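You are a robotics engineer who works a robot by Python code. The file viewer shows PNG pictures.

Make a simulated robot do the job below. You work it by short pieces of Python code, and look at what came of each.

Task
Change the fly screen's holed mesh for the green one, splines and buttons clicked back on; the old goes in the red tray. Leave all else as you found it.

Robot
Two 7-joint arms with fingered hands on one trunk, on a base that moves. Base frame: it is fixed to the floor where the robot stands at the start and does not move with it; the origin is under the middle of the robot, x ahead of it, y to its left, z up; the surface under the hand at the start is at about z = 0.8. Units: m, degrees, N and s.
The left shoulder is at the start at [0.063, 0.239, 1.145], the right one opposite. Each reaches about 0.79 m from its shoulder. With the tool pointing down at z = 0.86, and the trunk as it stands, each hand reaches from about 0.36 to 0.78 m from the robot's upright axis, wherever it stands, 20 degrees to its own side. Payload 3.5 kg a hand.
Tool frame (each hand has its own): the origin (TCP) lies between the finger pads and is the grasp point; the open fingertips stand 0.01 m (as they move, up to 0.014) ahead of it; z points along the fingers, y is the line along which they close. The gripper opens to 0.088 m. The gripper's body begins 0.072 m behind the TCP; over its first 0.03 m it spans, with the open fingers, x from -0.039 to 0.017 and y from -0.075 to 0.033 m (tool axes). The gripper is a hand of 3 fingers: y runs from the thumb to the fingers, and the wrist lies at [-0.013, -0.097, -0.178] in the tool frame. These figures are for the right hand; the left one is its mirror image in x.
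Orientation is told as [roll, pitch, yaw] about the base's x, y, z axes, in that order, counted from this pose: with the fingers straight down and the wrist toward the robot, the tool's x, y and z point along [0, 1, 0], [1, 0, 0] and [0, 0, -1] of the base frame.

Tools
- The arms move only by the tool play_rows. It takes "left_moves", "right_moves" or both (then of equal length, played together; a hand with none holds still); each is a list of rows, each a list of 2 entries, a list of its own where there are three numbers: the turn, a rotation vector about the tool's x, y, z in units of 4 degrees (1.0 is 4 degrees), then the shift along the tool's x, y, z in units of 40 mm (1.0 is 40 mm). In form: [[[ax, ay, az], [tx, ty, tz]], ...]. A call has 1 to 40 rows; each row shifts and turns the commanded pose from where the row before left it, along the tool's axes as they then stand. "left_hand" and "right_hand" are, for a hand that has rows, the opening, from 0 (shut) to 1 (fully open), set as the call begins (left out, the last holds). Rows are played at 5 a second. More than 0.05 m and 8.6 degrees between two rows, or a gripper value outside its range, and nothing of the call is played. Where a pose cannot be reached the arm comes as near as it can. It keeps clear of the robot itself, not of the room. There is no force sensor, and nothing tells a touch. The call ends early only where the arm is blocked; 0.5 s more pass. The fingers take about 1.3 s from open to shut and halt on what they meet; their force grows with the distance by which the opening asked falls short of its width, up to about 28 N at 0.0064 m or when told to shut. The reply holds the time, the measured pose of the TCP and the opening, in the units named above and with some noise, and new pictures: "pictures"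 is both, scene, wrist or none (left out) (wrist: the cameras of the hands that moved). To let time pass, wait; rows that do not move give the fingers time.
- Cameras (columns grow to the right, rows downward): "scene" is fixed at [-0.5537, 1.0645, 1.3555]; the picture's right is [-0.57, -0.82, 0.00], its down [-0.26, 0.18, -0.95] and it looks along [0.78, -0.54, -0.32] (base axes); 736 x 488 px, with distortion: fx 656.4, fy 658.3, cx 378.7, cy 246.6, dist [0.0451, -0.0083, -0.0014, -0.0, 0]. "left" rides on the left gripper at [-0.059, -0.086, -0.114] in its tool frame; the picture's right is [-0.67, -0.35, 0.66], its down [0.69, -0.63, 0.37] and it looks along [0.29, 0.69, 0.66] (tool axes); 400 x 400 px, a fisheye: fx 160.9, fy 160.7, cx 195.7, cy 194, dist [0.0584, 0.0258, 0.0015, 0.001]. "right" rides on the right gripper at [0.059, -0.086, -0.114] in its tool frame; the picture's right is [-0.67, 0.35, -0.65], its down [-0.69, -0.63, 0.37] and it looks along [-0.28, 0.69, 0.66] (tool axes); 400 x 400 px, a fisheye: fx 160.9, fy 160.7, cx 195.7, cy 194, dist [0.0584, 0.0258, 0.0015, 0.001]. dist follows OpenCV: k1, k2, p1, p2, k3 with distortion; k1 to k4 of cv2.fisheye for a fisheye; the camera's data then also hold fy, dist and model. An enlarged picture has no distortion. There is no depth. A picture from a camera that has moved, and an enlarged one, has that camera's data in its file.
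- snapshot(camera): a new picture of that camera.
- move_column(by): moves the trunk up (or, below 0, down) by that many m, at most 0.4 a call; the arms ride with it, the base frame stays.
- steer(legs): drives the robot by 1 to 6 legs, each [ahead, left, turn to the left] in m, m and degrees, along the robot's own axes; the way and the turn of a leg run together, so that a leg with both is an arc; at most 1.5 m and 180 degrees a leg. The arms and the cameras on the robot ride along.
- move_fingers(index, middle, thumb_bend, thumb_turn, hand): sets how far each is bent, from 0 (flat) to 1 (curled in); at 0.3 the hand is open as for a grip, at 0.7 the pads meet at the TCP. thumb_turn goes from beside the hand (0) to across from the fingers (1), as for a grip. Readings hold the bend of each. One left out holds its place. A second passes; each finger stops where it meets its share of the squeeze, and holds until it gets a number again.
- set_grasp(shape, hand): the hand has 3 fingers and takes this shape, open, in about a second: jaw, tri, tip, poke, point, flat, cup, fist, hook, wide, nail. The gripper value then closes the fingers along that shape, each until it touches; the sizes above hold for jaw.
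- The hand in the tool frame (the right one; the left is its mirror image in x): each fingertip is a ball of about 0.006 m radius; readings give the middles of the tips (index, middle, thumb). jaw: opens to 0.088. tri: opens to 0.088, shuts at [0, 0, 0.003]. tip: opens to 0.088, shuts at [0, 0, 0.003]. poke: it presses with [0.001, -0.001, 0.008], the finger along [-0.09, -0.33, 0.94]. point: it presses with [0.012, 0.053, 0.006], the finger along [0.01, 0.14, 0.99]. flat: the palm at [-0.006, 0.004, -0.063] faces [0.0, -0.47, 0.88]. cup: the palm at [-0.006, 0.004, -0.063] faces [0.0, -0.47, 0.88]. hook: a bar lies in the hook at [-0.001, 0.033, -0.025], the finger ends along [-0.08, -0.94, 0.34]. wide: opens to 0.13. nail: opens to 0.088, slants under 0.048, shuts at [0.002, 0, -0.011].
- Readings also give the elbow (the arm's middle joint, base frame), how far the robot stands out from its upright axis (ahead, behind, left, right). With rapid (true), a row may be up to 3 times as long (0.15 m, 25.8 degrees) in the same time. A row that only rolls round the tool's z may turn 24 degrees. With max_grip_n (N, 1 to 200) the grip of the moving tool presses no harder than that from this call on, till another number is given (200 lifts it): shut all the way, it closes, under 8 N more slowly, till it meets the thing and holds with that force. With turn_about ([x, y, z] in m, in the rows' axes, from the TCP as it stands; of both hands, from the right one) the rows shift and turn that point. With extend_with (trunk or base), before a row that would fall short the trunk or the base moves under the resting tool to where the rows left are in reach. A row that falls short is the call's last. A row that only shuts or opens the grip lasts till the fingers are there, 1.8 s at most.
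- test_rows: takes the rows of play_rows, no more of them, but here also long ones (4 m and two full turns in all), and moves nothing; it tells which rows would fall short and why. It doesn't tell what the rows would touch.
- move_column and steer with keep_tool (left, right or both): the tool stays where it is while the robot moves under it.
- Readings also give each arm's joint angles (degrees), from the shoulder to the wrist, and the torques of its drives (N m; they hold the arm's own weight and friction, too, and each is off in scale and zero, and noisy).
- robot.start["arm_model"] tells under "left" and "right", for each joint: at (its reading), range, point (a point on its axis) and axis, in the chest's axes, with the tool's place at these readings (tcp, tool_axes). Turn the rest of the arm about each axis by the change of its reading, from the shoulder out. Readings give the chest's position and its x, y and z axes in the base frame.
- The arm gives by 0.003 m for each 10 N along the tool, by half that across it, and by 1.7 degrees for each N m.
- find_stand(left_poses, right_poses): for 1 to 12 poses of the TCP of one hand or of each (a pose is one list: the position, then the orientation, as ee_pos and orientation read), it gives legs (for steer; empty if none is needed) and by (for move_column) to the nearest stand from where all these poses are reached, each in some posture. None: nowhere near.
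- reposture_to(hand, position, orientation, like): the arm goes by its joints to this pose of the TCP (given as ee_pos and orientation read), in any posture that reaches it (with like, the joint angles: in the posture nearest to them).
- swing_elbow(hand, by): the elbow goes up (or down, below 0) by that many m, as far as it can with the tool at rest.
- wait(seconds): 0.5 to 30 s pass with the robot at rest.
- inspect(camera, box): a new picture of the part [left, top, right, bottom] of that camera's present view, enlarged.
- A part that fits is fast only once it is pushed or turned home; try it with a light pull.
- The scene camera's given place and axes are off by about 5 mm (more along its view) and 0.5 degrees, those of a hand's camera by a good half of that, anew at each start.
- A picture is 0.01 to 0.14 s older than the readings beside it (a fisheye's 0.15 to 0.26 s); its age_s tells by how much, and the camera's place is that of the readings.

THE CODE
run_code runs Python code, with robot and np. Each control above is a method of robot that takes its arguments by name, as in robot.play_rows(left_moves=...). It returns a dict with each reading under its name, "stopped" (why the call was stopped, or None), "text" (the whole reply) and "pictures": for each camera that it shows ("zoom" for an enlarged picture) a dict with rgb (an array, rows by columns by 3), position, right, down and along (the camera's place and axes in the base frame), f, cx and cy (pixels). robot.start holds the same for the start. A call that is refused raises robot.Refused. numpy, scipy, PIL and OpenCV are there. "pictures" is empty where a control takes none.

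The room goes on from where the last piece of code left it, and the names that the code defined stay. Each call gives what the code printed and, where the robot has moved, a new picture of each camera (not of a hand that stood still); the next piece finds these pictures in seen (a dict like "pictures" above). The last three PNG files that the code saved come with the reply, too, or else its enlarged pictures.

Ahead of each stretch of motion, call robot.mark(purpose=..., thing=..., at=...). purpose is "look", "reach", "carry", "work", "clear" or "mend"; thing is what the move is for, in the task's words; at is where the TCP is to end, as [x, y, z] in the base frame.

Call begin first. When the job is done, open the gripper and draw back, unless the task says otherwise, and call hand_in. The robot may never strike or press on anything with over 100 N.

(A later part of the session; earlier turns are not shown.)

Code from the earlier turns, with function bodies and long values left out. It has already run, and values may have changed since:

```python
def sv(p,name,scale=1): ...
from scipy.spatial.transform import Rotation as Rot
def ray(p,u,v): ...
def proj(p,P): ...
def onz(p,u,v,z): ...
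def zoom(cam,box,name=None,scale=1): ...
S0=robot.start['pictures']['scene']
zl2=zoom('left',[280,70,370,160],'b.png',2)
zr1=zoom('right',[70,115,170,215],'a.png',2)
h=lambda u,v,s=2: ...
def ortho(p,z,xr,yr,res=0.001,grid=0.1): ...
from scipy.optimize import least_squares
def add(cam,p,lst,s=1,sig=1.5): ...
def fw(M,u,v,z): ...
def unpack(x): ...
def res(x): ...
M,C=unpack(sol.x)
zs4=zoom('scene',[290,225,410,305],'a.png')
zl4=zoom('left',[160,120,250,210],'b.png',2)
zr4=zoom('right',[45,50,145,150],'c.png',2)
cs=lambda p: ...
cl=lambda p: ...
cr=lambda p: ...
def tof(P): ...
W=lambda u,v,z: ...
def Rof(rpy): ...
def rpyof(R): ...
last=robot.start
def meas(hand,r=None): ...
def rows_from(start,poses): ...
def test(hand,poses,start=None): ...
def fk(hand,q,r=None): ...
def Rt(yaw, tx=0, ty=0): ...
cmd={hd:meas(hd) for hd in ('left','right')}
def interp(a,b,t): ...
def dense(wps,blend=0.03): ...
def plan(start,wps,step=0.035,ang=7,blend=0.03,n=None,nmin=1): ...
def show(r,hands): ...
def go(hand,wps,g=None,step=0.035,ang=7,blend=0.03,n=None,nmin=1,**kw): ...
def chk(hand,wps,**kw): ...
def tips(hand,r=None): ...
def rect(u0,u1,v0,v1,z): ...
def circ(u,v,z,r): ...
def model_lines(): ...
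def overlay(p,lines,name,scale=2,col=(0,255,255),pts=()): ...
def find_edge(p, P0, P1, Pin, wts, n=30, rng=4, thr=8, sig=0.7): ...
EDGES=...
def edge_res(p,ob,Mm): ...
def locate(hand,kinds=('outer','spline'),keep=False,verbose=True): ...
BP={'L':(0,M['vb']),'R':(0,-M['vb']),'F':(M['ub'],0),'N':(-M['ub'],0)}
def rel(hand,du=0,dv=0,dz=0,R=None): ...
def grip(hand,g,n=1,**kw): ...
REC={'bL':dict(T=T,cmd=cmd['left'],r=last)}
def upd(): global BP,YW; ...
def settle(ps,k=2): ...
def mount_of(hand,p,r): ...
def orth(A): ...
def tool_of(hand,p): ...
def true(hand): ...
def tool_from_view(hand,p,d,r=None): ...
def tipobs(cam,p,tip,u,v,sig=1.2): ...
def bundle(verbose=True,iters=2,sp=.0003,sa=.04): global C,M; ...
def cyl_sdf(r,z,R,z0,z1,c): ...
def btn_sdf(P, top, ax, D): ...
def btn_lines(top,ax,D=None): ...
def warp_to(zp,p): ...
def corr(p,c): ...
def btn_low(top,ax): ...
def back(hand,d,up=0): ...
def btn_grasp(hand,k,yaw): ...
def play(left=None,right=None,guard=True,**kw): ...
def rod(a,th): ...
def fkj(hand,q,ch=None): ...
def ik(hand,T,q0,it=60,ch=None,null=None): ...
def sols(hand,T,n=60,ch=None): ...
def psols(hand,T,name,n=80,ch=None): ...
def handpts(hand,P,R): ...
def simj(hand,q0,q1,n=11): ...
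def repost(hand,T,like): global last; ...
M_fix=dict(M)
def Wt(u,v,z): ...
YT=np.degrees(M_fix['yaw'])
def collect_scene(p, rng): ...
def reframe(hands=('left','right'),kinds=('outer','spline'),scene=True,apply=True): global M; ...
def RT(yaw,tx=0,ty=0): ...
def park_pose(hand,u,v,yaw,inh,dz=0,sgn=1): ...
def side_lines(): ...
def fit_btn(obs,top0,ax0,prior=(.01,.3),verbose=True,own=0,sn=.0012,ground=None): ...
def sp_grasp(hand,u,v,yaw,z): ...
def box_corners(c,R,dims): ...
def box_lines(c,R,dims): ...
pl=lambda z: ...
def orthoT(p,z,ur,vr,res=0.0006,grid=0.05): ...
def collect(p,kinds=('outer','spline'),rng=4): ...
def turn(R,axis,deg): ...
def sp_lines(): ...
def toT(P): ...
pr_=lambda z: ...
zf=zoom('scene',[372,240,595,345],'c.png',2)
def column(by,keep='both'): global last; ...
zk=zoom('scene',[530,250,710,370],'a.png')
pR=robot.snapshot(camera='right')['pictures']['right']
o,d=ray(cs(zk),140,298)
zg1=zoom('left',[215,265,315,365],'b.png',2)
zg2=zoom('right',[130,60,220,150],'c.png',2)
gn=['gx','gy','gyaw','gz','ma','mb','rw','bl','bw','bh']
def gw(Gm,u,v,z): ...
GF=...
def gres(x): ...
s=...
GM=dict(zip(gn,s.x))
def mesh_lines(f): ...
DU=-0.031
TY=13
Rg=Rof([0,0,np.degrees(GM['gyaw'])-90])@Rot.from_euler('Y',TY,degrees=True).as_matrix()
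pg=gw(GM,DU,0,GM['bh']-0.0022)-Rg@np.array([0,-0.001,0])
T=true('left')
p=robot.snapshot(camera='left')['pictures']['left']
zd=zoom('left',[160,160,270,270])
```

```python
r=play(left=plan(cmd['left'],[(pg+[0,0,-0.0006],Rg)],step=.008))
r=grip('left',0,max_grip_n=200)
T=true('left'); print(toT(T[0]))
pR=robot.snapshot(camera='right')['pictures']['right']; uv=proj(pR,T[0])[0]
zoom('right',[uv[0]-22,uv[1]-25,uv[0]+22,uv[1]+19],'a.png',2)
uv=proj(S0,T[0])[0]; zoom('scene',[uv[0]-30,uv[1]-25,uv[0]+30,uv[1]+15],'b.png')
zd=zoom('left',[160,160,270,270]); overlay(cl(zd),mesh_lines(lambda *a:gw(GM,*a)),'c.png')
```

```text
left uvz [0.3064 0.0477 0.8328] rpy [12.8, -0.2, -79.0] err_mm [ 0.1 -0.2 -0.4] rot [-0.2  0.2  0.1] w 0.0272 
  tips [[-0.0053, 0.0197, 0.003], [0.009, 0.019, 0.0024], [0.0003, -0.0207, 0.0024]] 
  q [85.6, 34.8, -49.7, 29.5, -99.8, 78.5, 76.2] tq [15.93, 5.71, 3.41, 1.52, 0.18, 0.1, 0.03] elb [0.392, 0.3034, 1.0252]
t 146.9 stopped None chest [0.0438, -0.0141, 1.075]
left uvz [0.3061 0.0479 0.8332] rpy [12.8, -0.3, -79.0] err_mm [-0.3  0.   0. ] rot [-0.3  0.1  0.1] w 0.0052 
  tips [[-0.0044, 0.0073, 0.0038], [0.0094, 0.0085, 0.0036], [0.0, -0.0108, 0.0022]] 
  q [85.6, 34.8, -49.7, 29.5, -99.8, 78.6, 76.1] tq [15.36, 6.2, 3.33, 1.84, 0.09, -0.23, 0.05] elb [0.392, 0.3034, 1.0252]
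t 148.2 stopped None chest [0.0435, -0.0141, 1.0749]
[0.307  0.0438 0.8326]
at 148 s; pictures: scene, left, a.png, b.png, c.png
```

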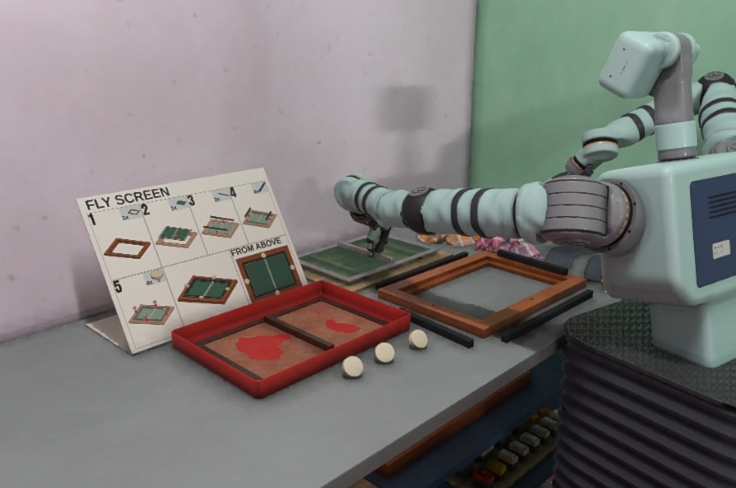

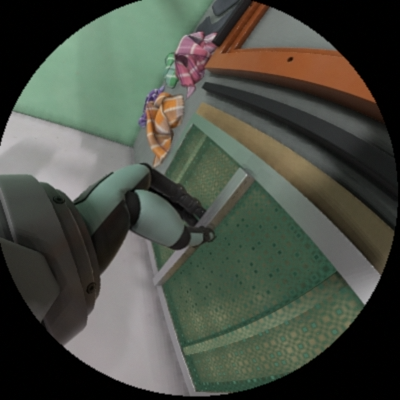

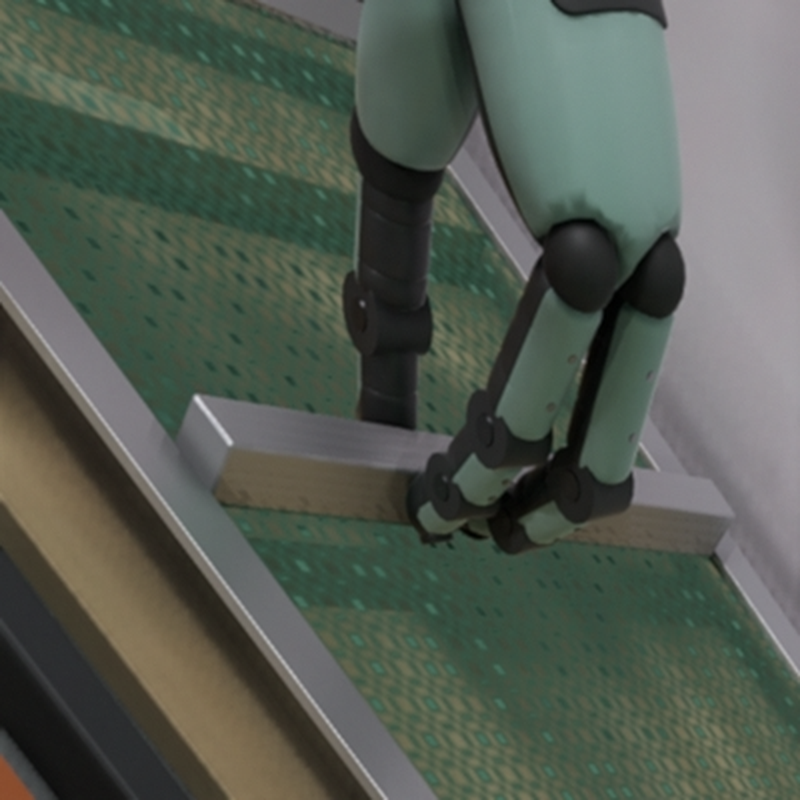

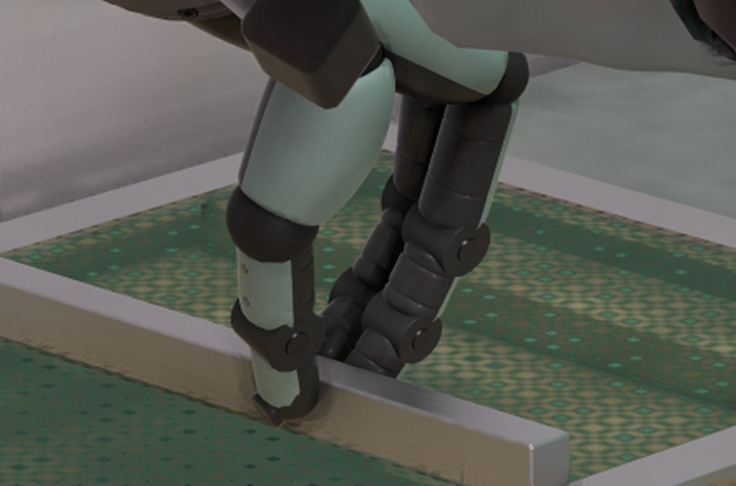

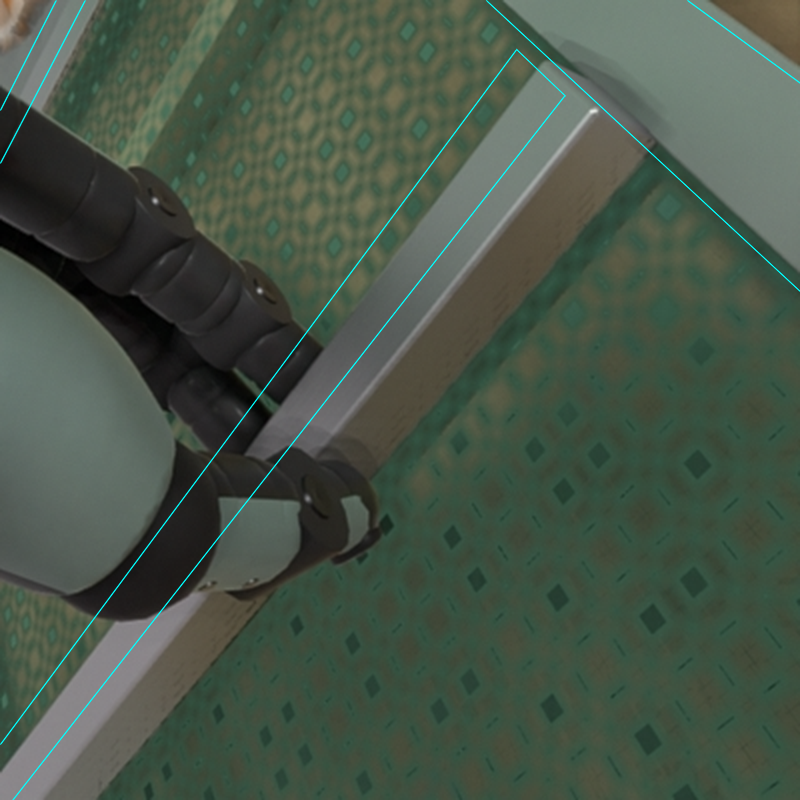

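```python
robot.mark(purpose='carry',thing='green mesh',at=list(map(float,W(DU,0,.823))))
r=play(left=settle(plan(cmd['left'],[rel('left',-0.004,0,0.028)],step=.008),1))
zoom('scene',[280,205,460,325],'a.png')
zoom('right',[100,35,220,155],'b.png',2)
```

```text
left uvz [0.3023 0.0464 0.8616] rpy [12.8, -0.2, -79.1] err_mm [ 0.1 -1.5  0.4] rot [-0.2  0.2 -0. ] w 0.0025 
  tips [[-0.006, 0.0077, 0.0046], [0.0116, 0.0058, 0.0026], [0.0, -0.0108, 0.0022]] 
  q [86.0, 38.6, -50.3, 36.9, -100.6, 79.8, 81.2] tq [17.2, 6.92, 4.91, 1.71, 0.4, -0.12, 0.0] elb [0.39, 0.3225, 1.0323]
t 149.7 stopped None chest [0.0442, -0.0141, 1.0749]
at 150 s; pictures: scene, left, a.png, b.png
```

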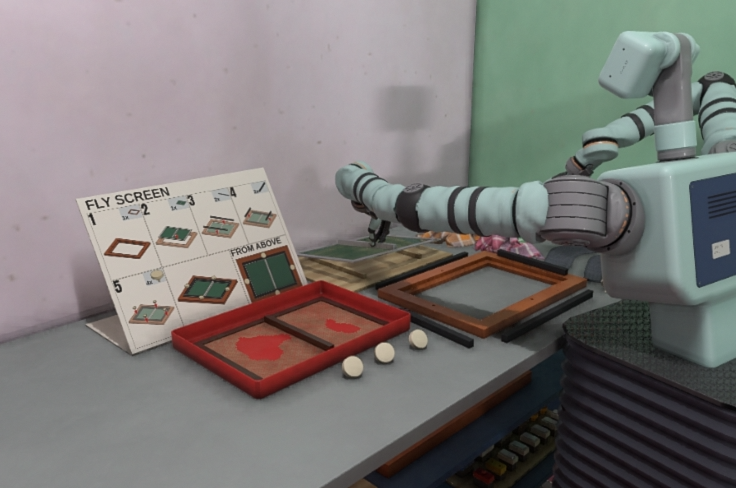

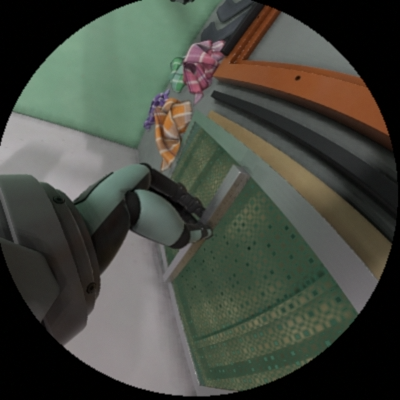

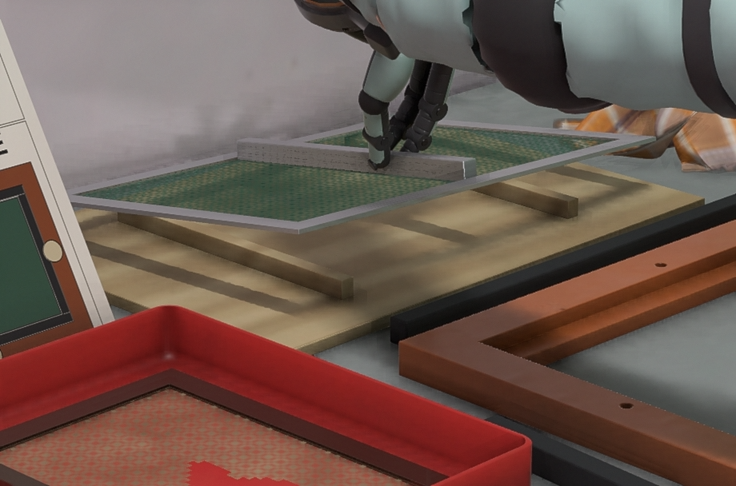

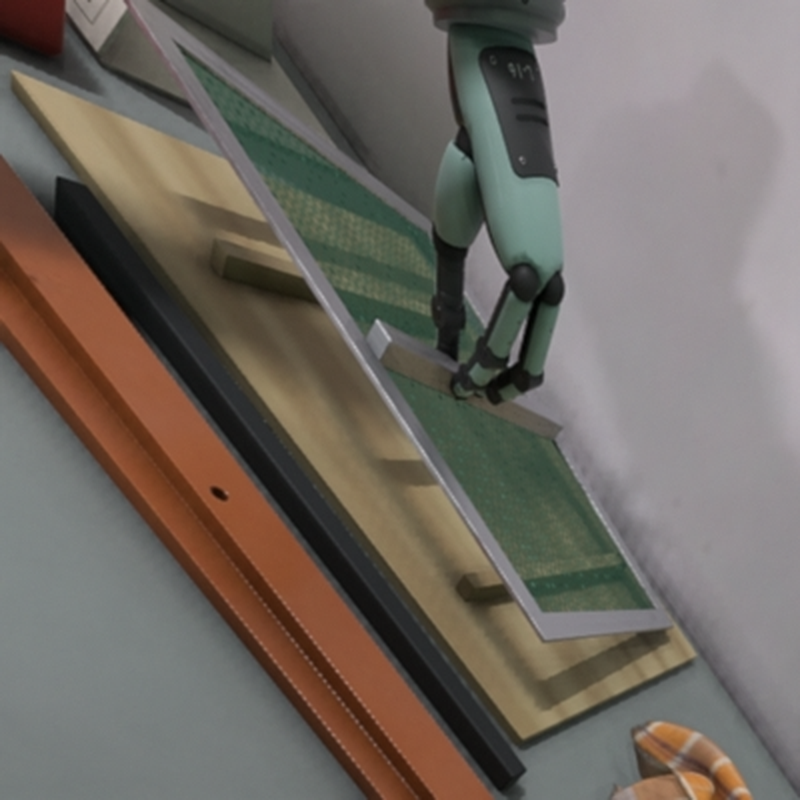

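```python
c0=pg+[0,0,-0.0006]; eT=Wt(1,0,0)-Wt(0,0,0)
wp=[(c0-0.052*eT+[0,0,.02],Rg),(c0-0.066*eT+[0,0,.0012],Rg)]
robot.mark(purpose='mend',thing='green mesh',at=list(map(float,wp[-1][0])))
r=play(left=plan(cmd['left'],wp,step=.011,blend=.012))
zoom('scene',[290,205,470,325],'a.png')
r=grip('left',0.32,n=1)
T=true('left'); print(toT(T[0]))
zs=zoom('scene',[290,205,470,325],'b.png')
p=robot.snapshot(camera='left')['pictures']['left']; sv(p,'c.png',3)
```

```text
left uvz [0.24   0.0471 0.8357] rpy [13.1, -0.1, -79.0] err_mm [-0.4  0.   1.3] rot [-0.1 -0.1  0.1] w 0.0024 
  tips [[-0.0038, 0.007, 0.004], [0.0118, 0.0053, 0.0004], [-0.0014, -0.0106, 0.0032]] 
  q [73.4, 49.5, -48.6, 68.8, -104.0, 71.2, 101.3] tq [13.48, 6.67, 5.55, 1.73, 0.31, 0.22, 0.08] elb [0.352, 0.3876, 1.0012]
t 151.7 stopped None chest [0.0437, -0.0138, 1.075]
left uvz [0.2401 0.0461 0.8339] rpy [12.9, 0.0, -79.0] err_mm [-0.2 -1.  -0.5] rot [-0.   0.1  0.1] w 0.0299 
  tips [[-0.0047, 0.0203, 0.0034], [0.0102, 0.02, 0.0026], [-0.0004, -0.0217, 0.0016]] 
  q [73.6, 49.3, -48.8, 68.2, -103.8, 71.5, 100.9] tq [15.23, 5.99, 5.81, 1.35, 0.23, -0.06, 0.06] elb [0.3539, 0.3876, 1.0007]
t 153.7 stopped None chest [0.0437, -0.0139, 1.0749]
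[0.2435 0.0432 0.8348]
at 154 s; pictures: scene, left, a.png, b.png, c.png
```

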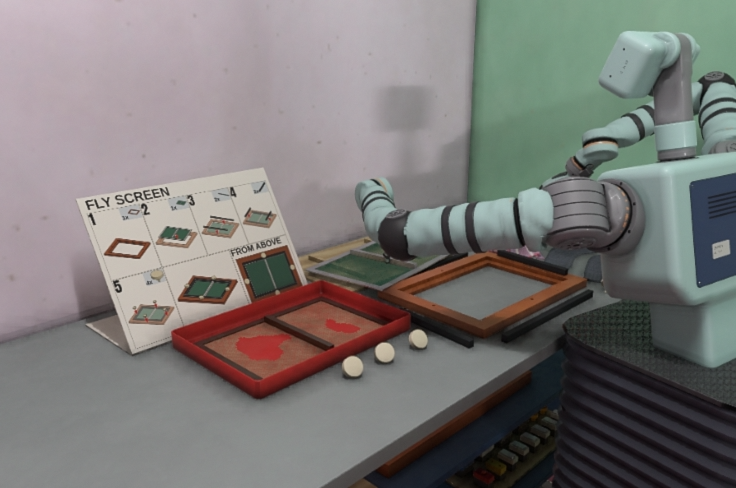

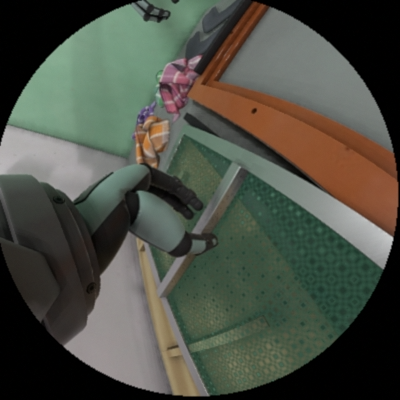

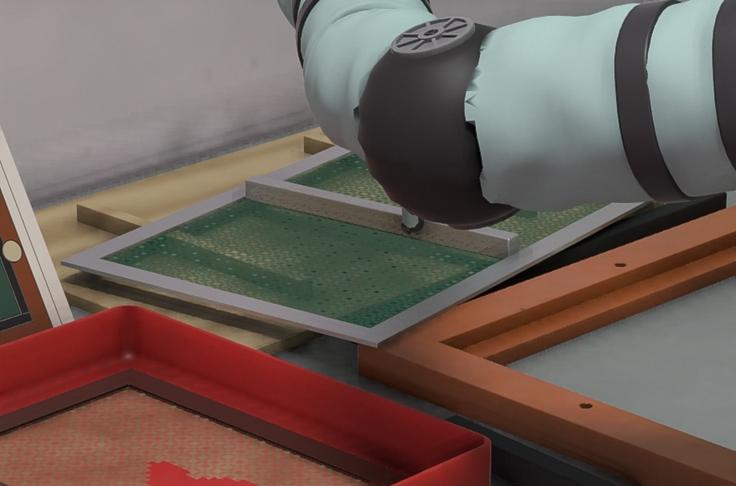

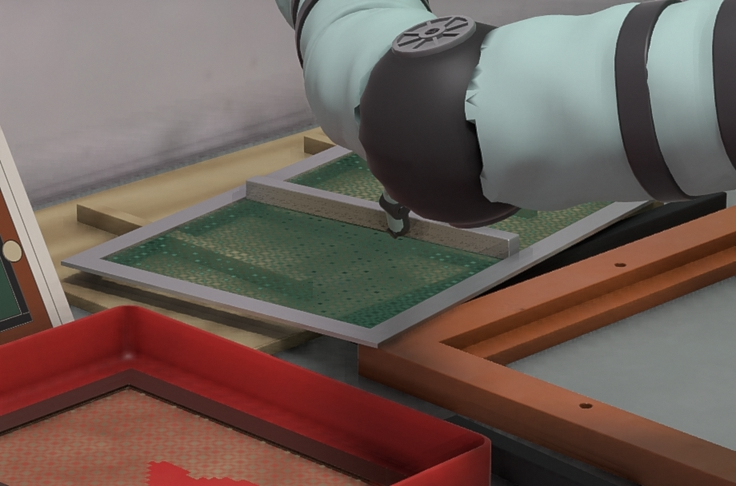

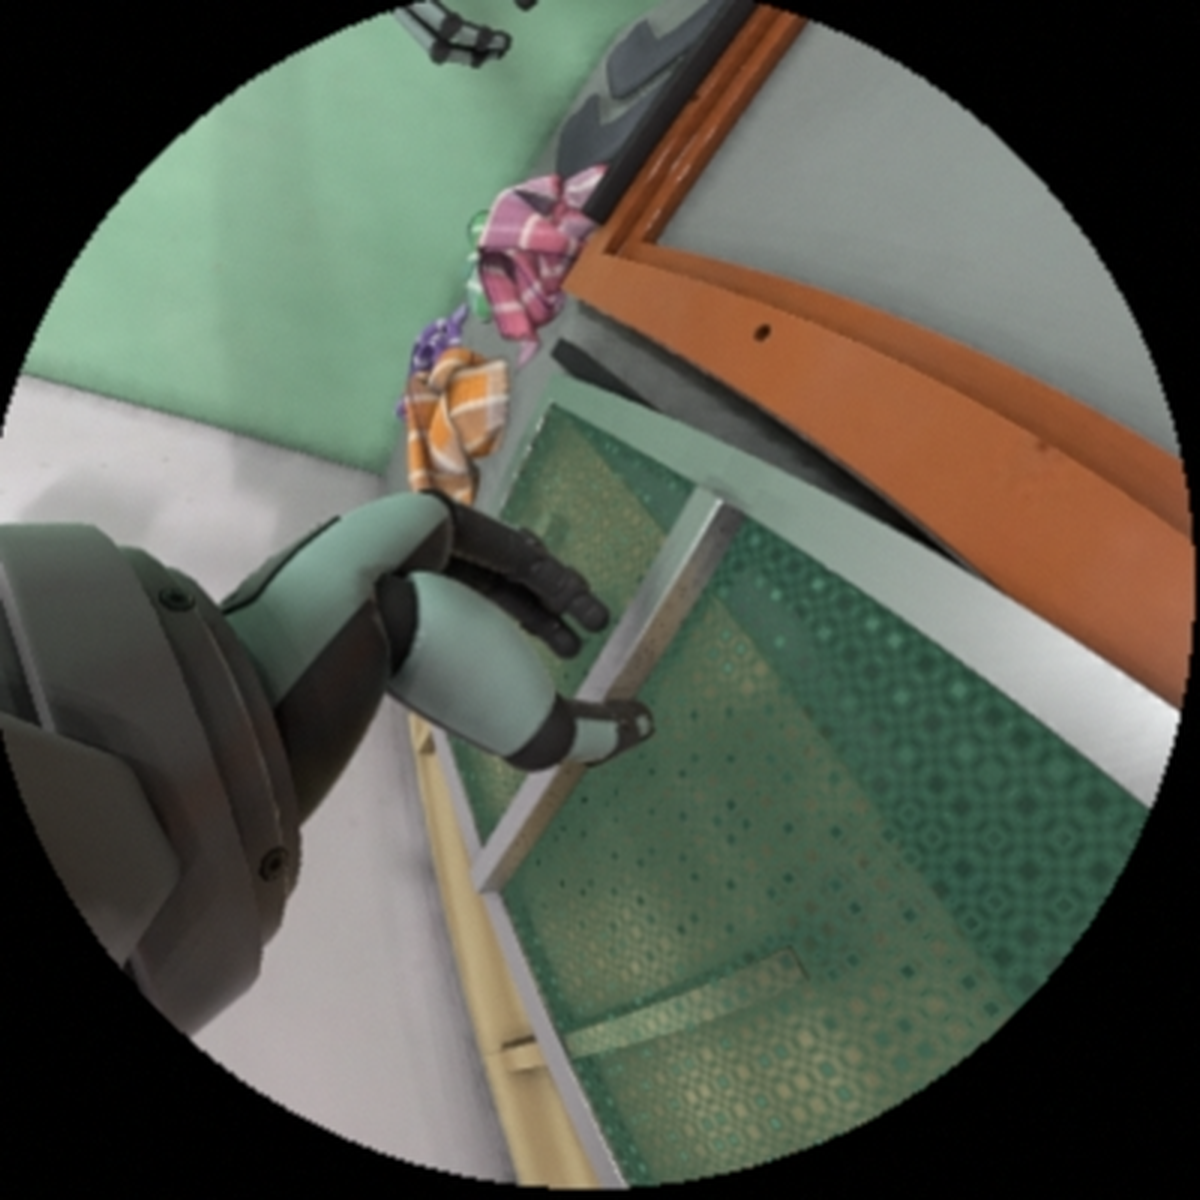

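```python
import inspect as _i
ps_=robot.snapshot(camera='scene')['pictures']['scene']; sv(ps_,'scene.png',2)
pl=robot.snapshot(camera='left')['pictures']['left']; sv(pl,'left.png',3)
z1_=zoom('scene',[290,205,470,325],'zs.png',2)
```

```text
at 154 s; pictures: scene.png, left.png, zs.png
```

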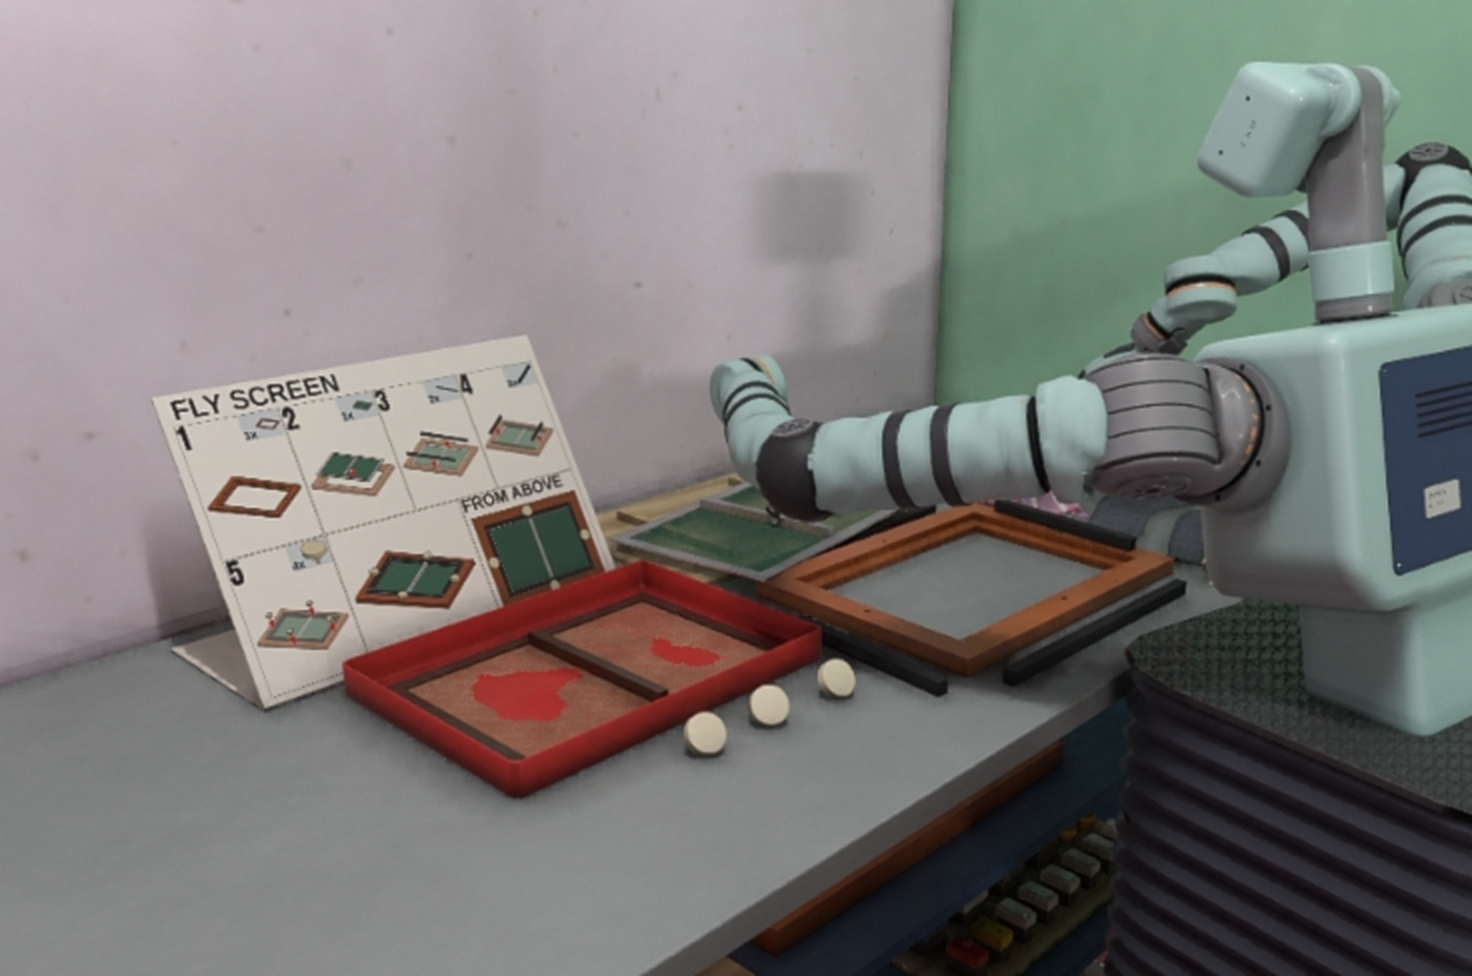

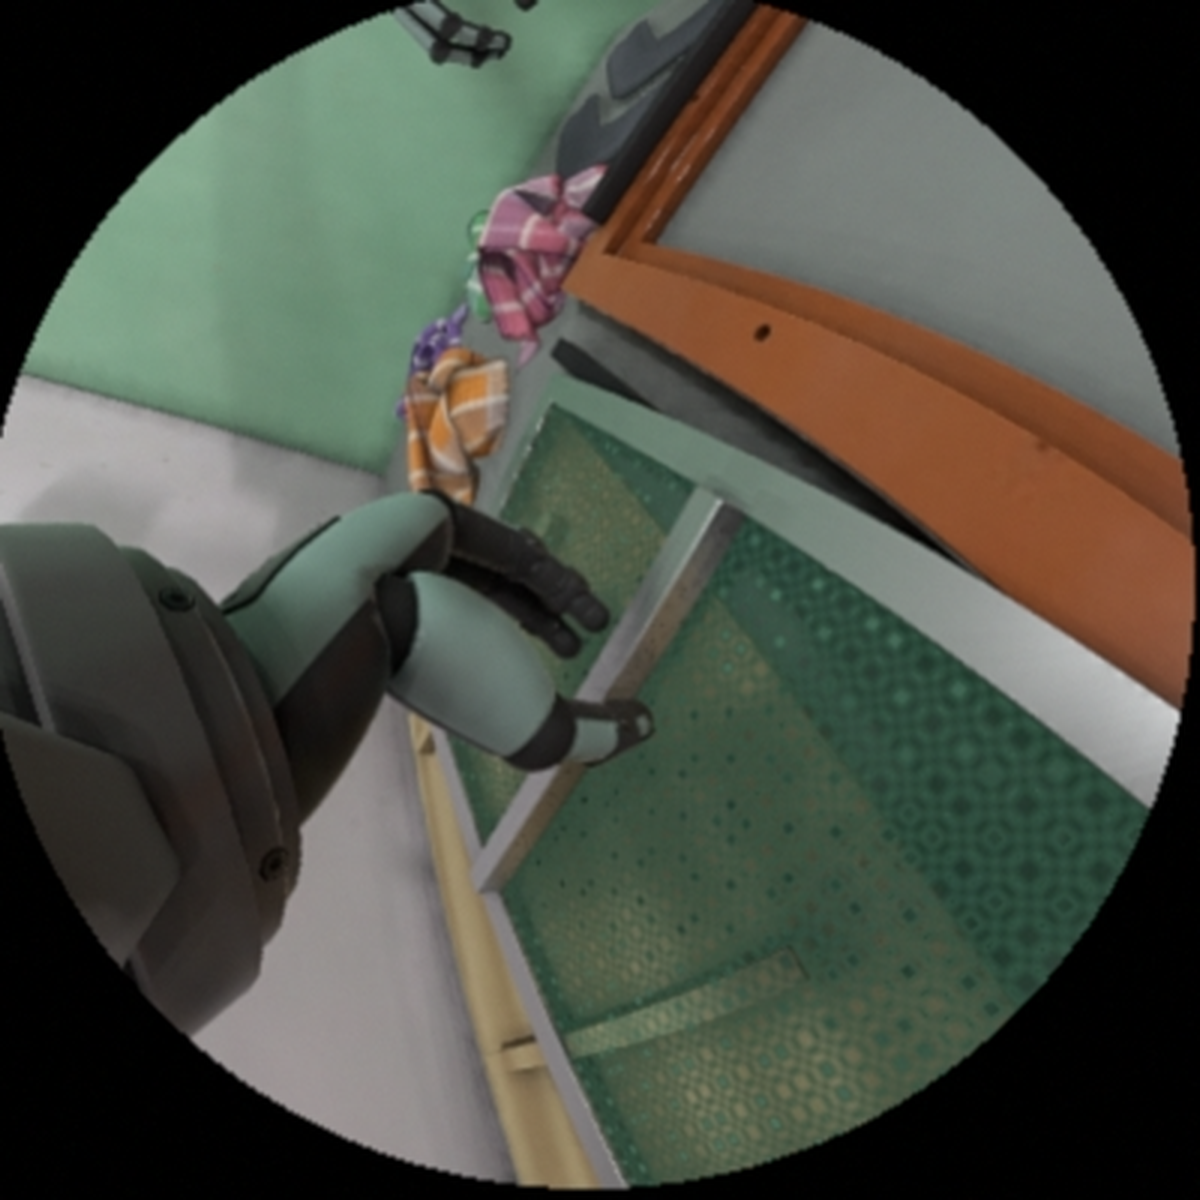

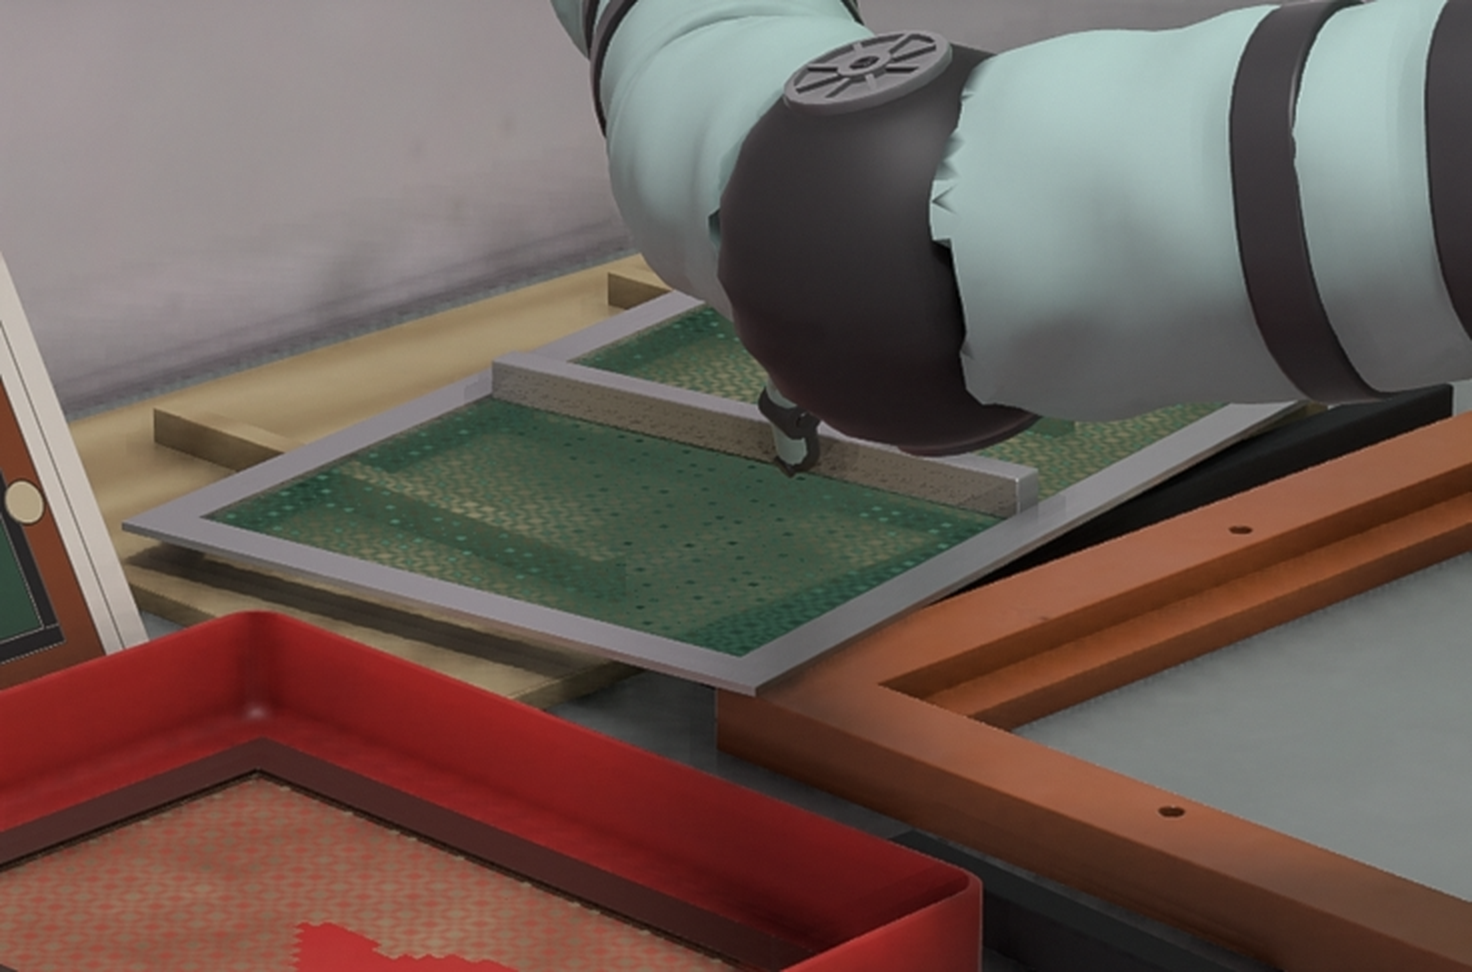

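```python
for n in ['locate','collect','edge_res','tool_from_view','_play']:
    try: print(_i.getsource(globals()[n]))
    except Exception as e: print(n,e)
print(EDGES)
ma,mb,rw,bl,bw,bh=[GM[k] for k in gn[4:]]
def mpose(x):
    R=Rot.from_euler('z',x[3]).as_matrix()@Rot.from_rotvec([x[4],x[5],0]).as_matrix(); t=np.array(x[:3]); return t,R
def mf(T): return lambda u,v,z: T[0]+T[1]@np.array([u,v,z])
zsc=cs(z1_); plc=cl(pl)
obs=[(zsc,h(755,688),(-ma,mb,0),1.5),(zsc,h(122,525),(ma,mb,0),1.5),(zsc,h(1018,477),(-bl,bw,bh),1.5),(zsc,h(492,362),(bl,bw,bh),1.5),(zsc,h(745,657),(-ma+rw,mb-rw,0),1.5),(zsc,h(200,517),(ma-rw,mb-rw,0),1.5),
 (plc,h(699,484,3),(-bl,-bw,bh),.5),(plc,h(722,500,3),(-bl,bw,bh),.5),(plc,h(467,878,3),(bl,-bw,bh),.7),(plc,h(480,891,3),(bl,bw,bh),.7),(plc,h(565,375,3),(-ma,-mb,0),.7),(plc,h(553,402,3),(-ma+rw,-mb+rw,0),.7)]
def res(x):
    f=mf(mpose(x)); return np.concatenate([(proj(p_,f(*P))[0]-np.array(uv))/s for p_,uv,P,s in obs])
x0=np.r_[Wt(.273,.05,.825),M_fix['yaw']+.18,0,0]
r_=least_squares(res,x0,x_scale=.001); xg=r_.x
print(toT(xg[:3]),np.degrees(xg[3]-M_fix['yaw']),np.degrees(xg[4:]),np.round(r_.fun,1))
overlay(zsc,mesh_lines(mf(mpose(xg)))+model_lines(M),'o1.png',2); overlay(plc,mesh_lines(mf(mpose(xg)))+model_lines(M),'o2.png',3)
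print(toT(true('left')[0]),toT(cmd['left'][0]))
```

```text
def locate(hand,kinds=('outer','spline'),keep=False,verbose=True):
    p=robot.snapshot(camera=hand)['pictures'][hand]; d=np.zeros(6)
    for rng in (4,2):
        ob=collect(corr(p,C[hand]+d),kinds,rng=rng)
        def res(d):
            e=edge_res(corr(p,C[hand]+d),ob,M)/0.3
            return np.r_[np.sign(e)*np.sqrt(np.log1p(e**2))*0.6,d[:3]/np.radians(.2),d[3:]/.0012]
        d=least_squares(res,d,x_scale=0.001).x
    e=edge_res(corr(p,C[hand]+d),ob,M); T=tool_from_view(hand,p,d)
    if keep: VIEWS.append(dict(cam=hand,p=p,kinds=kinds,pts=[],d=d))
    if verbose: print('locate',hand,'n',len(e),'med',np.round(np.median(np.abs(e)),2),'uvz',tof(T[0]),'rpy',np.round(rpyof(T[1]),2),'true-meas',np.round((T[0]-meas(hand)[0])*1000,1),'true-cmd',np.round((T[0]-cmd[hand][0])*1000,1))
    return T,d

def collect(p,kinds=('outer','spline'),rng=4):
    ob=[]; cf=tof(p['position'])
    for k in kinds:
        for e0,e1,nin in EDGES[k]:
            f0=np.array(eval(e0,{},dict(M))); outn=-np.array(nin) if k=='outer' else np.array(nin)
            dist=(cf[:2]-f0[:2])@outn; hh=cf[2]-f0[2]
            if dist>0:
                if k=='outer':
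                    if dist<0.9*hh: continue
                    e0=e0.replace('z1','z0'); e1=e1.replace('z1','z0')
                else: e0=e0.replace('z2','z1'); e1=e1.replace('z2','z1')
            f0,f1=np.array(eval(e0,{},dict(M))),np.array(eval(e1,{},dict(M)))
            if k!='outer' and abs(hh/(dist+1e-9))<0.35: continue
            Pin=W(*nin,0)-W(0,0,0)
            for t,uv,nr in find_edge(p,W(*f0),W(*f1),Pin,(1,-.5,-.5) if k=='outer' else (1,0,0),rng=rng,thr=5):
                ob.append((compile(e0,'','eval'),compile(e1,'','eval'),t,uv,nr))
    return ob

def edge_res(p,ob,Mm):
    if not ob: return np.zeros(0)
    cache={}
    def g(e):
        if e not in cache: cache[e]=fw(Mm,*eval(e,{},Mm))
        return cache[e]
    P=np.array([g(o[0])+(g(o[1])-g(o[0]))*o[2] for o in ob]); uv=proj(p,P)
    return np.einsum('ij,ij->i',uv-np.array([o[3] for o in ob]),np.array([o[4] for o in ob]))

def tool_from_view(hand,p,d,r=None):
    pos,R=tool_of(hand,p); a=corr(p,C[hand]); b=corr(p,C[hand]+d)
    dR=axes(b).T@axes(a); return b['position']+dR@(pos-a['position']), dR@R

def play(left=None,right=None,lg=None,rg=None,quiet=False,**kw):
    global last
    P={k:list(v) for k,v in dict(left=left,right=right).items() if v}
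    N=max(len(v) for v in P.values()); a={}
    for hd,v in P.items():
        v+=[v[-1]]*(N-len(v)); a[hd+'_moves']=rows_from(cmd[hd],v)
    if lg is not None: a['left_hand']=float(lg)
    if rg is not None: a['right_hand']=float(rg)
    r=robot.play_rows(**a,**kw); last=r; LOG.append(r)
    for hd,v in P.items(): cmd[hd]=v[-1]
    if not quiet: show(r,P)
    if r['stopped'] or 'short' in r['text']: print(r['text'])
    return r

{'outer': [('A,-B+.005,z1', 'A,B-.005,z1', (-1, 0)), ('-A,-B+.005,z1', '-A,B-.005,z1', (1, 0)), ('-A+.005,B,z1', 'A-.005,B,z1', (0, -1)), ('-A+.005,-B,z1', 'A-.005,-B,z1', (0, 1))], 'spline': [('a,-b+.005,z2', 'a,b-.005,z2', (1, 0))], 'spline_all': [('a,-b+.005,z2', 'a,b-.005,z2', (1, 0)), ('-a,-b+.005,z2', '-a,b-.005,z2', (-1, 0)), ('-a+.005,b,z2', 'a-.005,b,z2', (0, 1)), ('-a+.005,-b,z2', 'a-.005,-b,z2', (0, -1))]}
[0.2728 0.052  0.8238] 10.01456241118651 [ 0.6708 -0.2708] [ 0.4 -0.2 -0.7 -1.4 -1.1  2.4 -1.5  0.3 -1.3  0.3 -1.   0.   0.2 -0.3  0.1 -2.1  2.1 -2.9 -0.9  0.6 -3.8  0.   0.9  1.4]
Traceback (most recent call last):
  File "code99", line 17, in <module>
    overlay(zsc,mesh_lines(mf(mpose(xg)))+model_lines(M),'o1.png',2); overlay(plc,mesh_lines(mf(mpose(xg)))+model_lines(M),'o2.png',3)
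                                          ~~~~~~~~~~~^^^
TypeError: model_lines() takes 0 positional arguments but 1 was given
at 154 s; pictures: none, as the robot has not moved
```

```python
def res(x):
    f=mf(mpose(x)); pc=corr(pl,C['left']+x[6:12])
    r=[(proj(pc if p_ is plc else p_,f(*P))[0]-np.array(uv))/s for p_,uv,P,s in obs]
    e=edge_res(pc,obf,M)/0.3
    hole=(proj(pc,W(*BP['F'],M['z1']))[0]-np.array(h(762,332,3)))/.3
    return np.concatenate(r+[np.sign(e)*np.sqrt(np.log1p(e**2))*0.6,hole,x[6:9]/np.radians(.2),x[9:]/.0015])
obf=collect(plc,('outer',),rng=4)
r_=least_squares(res,np.r_[xg[:6],np.zeros(6)],x_scale=.001); xg=r_.x
print(len(obf),toT(xg[:3]),np.degrees(xg[3]-M_fix['yaw']),np.degrees(xg[4:6]),np.round(r_.fun[:24],1),r_.fun[-8:],xg[6:])
Tl=tool_from_view('left',pl,xg[6:]); print('tool',toT(Tl[0]),(Tl[0]-cmd['left'][0])*1000)
overlay(zsc,mesh_lines(mf(mpose(xg)))+model_lines(),'o1.png',2); overlay(corr(pl,C['left']+xg[6:]),mesh_lines(mf(mpose(xg)))+model_lines(),'o2.png',3)
```

```text
21 [0.2711 0.0524 0.8246] 9.760571077380703 [0.5482 0.0218] [ 0.6 -0.6 -0.  -0.9 -0.2  1.7 -0.4  0.5 -1.1 -0.1 -0.3  0.4  0.4  0.5  0.3 -1.1  1.6 -2.3 -1.5  1.3 -3.6 -0.4  1.1  1.1] [ 0.605   0.5259  0.9442 -0.6093 -1.1416  0.5959 -0.7657 -0.2803] [ 0.0033 -0.0021 -0.004   0.0009 -0.0011 -0.0004]
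tool [0.2417 0.0426 0.8347] [-0.2577 -2.1384  0.3961]
at 154 s; pictures: o1.png, o2.png
```

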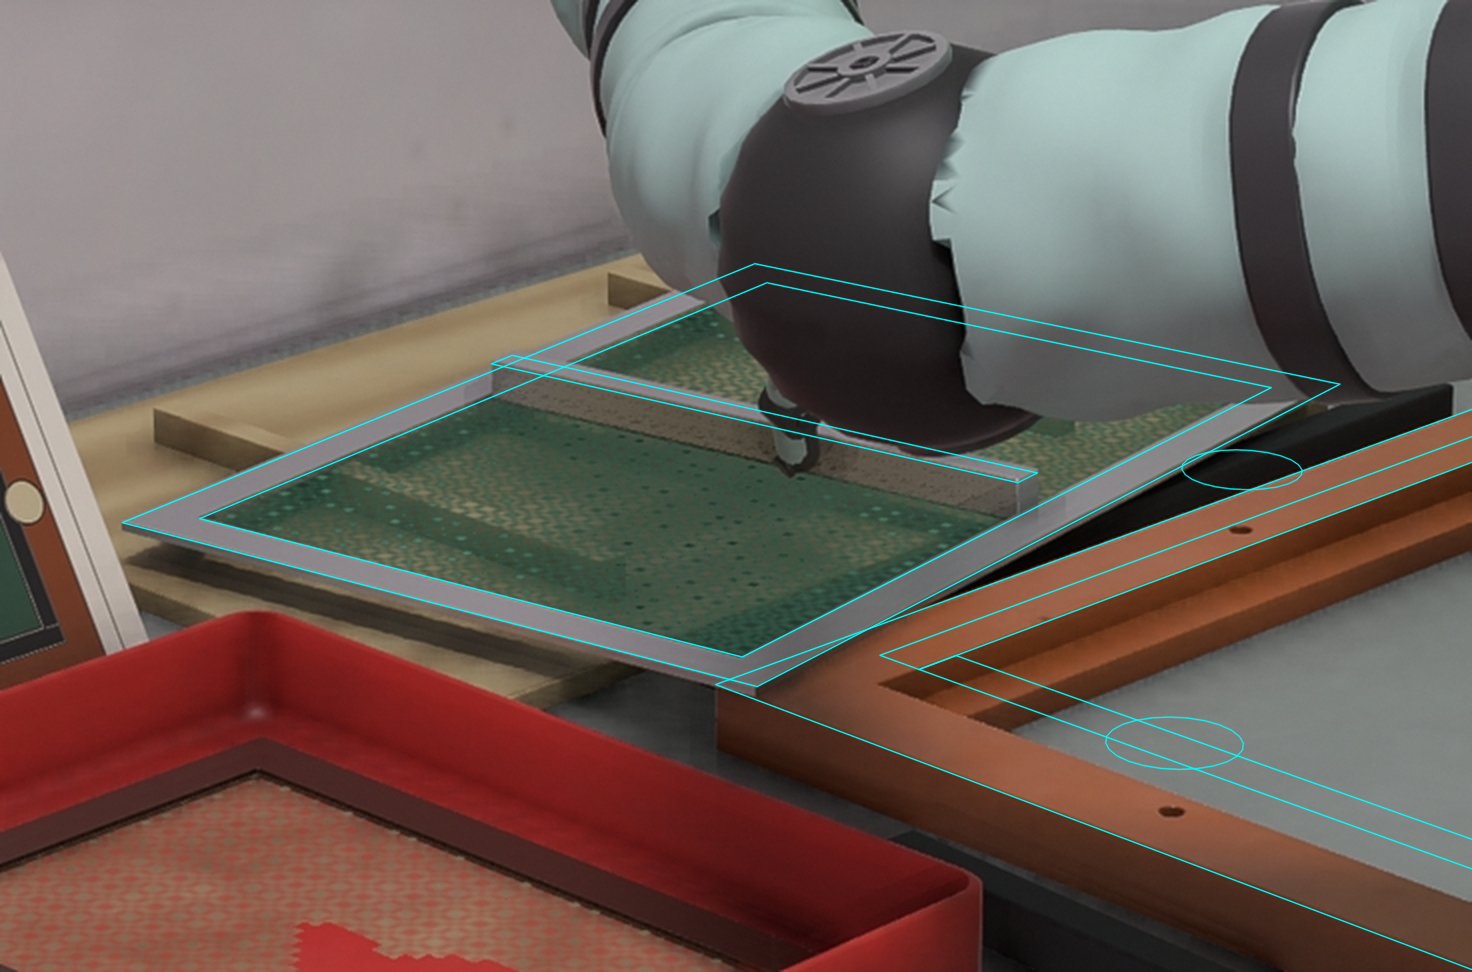

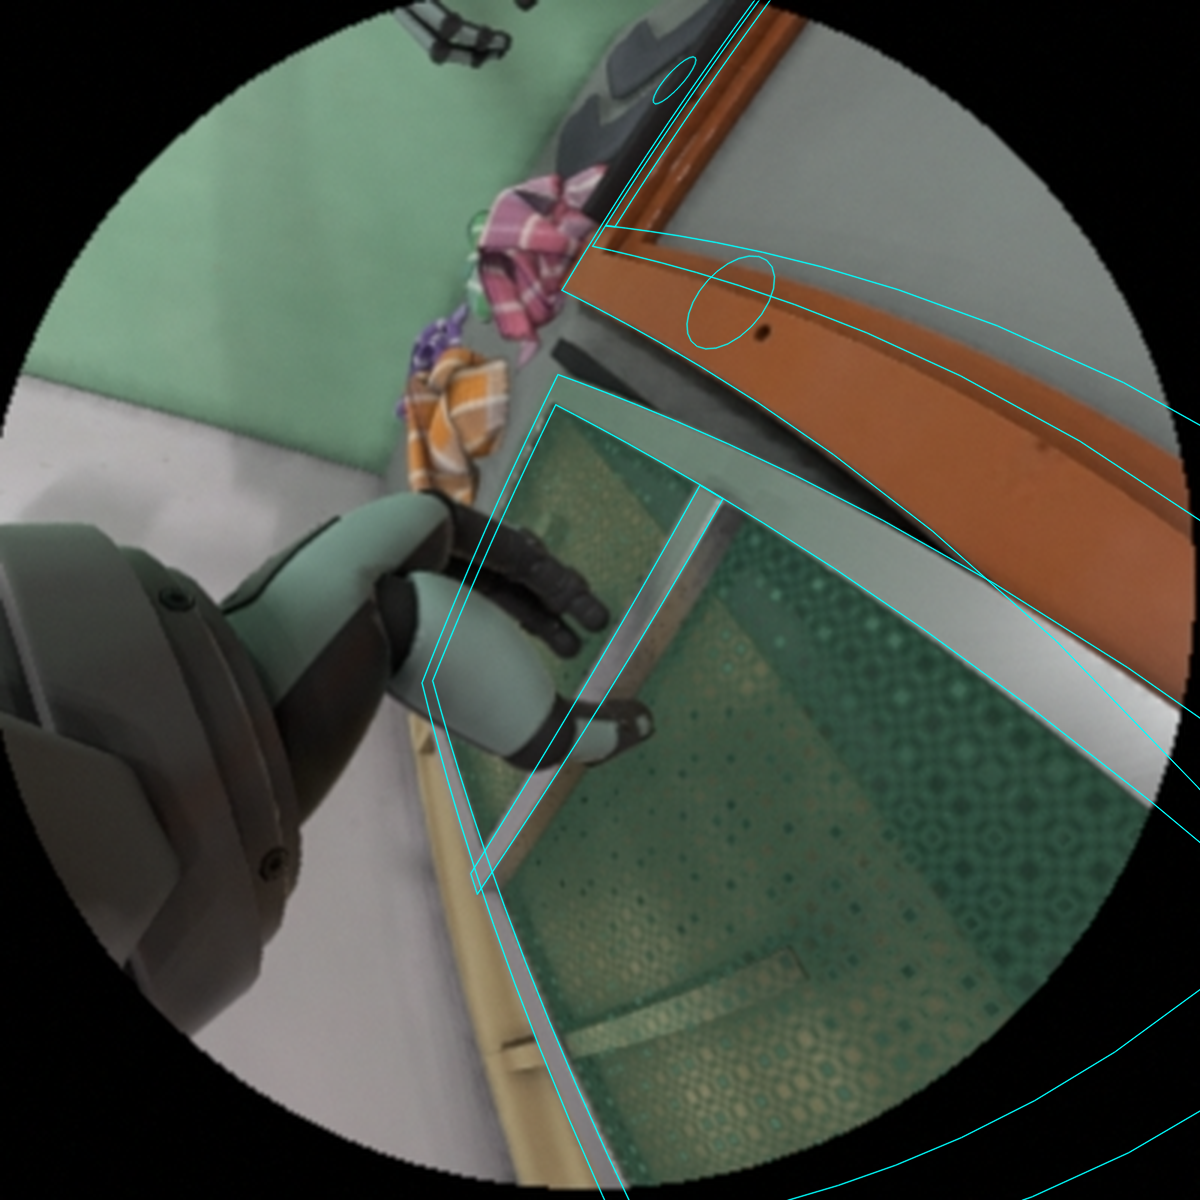

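```python
Tm=mpose(xg); gy=np.degrees(xg[3]-M_fix['yaw'])
Rg=RT(-90+gy); bias=Tl[0]-cmd['left'][0]
pg=mf(Tm)(0,0,bh-0.003)-Rg@np.array([0.001,0,0])-bias*np.array([.7,.7,.5])
print(toT(pg),rpyof(Rg))
wps=[(pg+[0,0,.003],Rg),(pg,Rg)]
print(chk('left',wps))
pc=[(pg+[0,0,.035],Rg),(W(0.12,0.02,.875),Rt(-87)),(W(0,0,.86),Rt(-90)),(W(0,0,.822),Rt(-90))]
ps=plan(cmd['left'],wps+pc); print(test('left',ps,cmd['left']))
print(REC['old'].keys() if isinstance(REC['old'],dict) else type(REC['old']))
print(last['left_joint angles'],last['left_fingertips'])
```

```text
[0.2706 0.0535 0.8322] [  0.       0.     -70.0527]
every row is in reach
every row is in reach
left fingertips at the last pose, as now bent (base frame): [[0.433, 0.061, 0.819], [0.448, 0.064, 0.819], [0.431, 0.103, 0.82]]
dict_keys(['T', 'cmd', 'p', 'M'])
[73.6, 49.3, -48.8, 68.2, -103.8, 71.5, 100.9] [[-0.0047, 0.0203, 0.0034], [0.0102, 0.02, 0.0026], [-0.0004, -0.0217, 0.0016]]
at 154 s; pictures: scene
```

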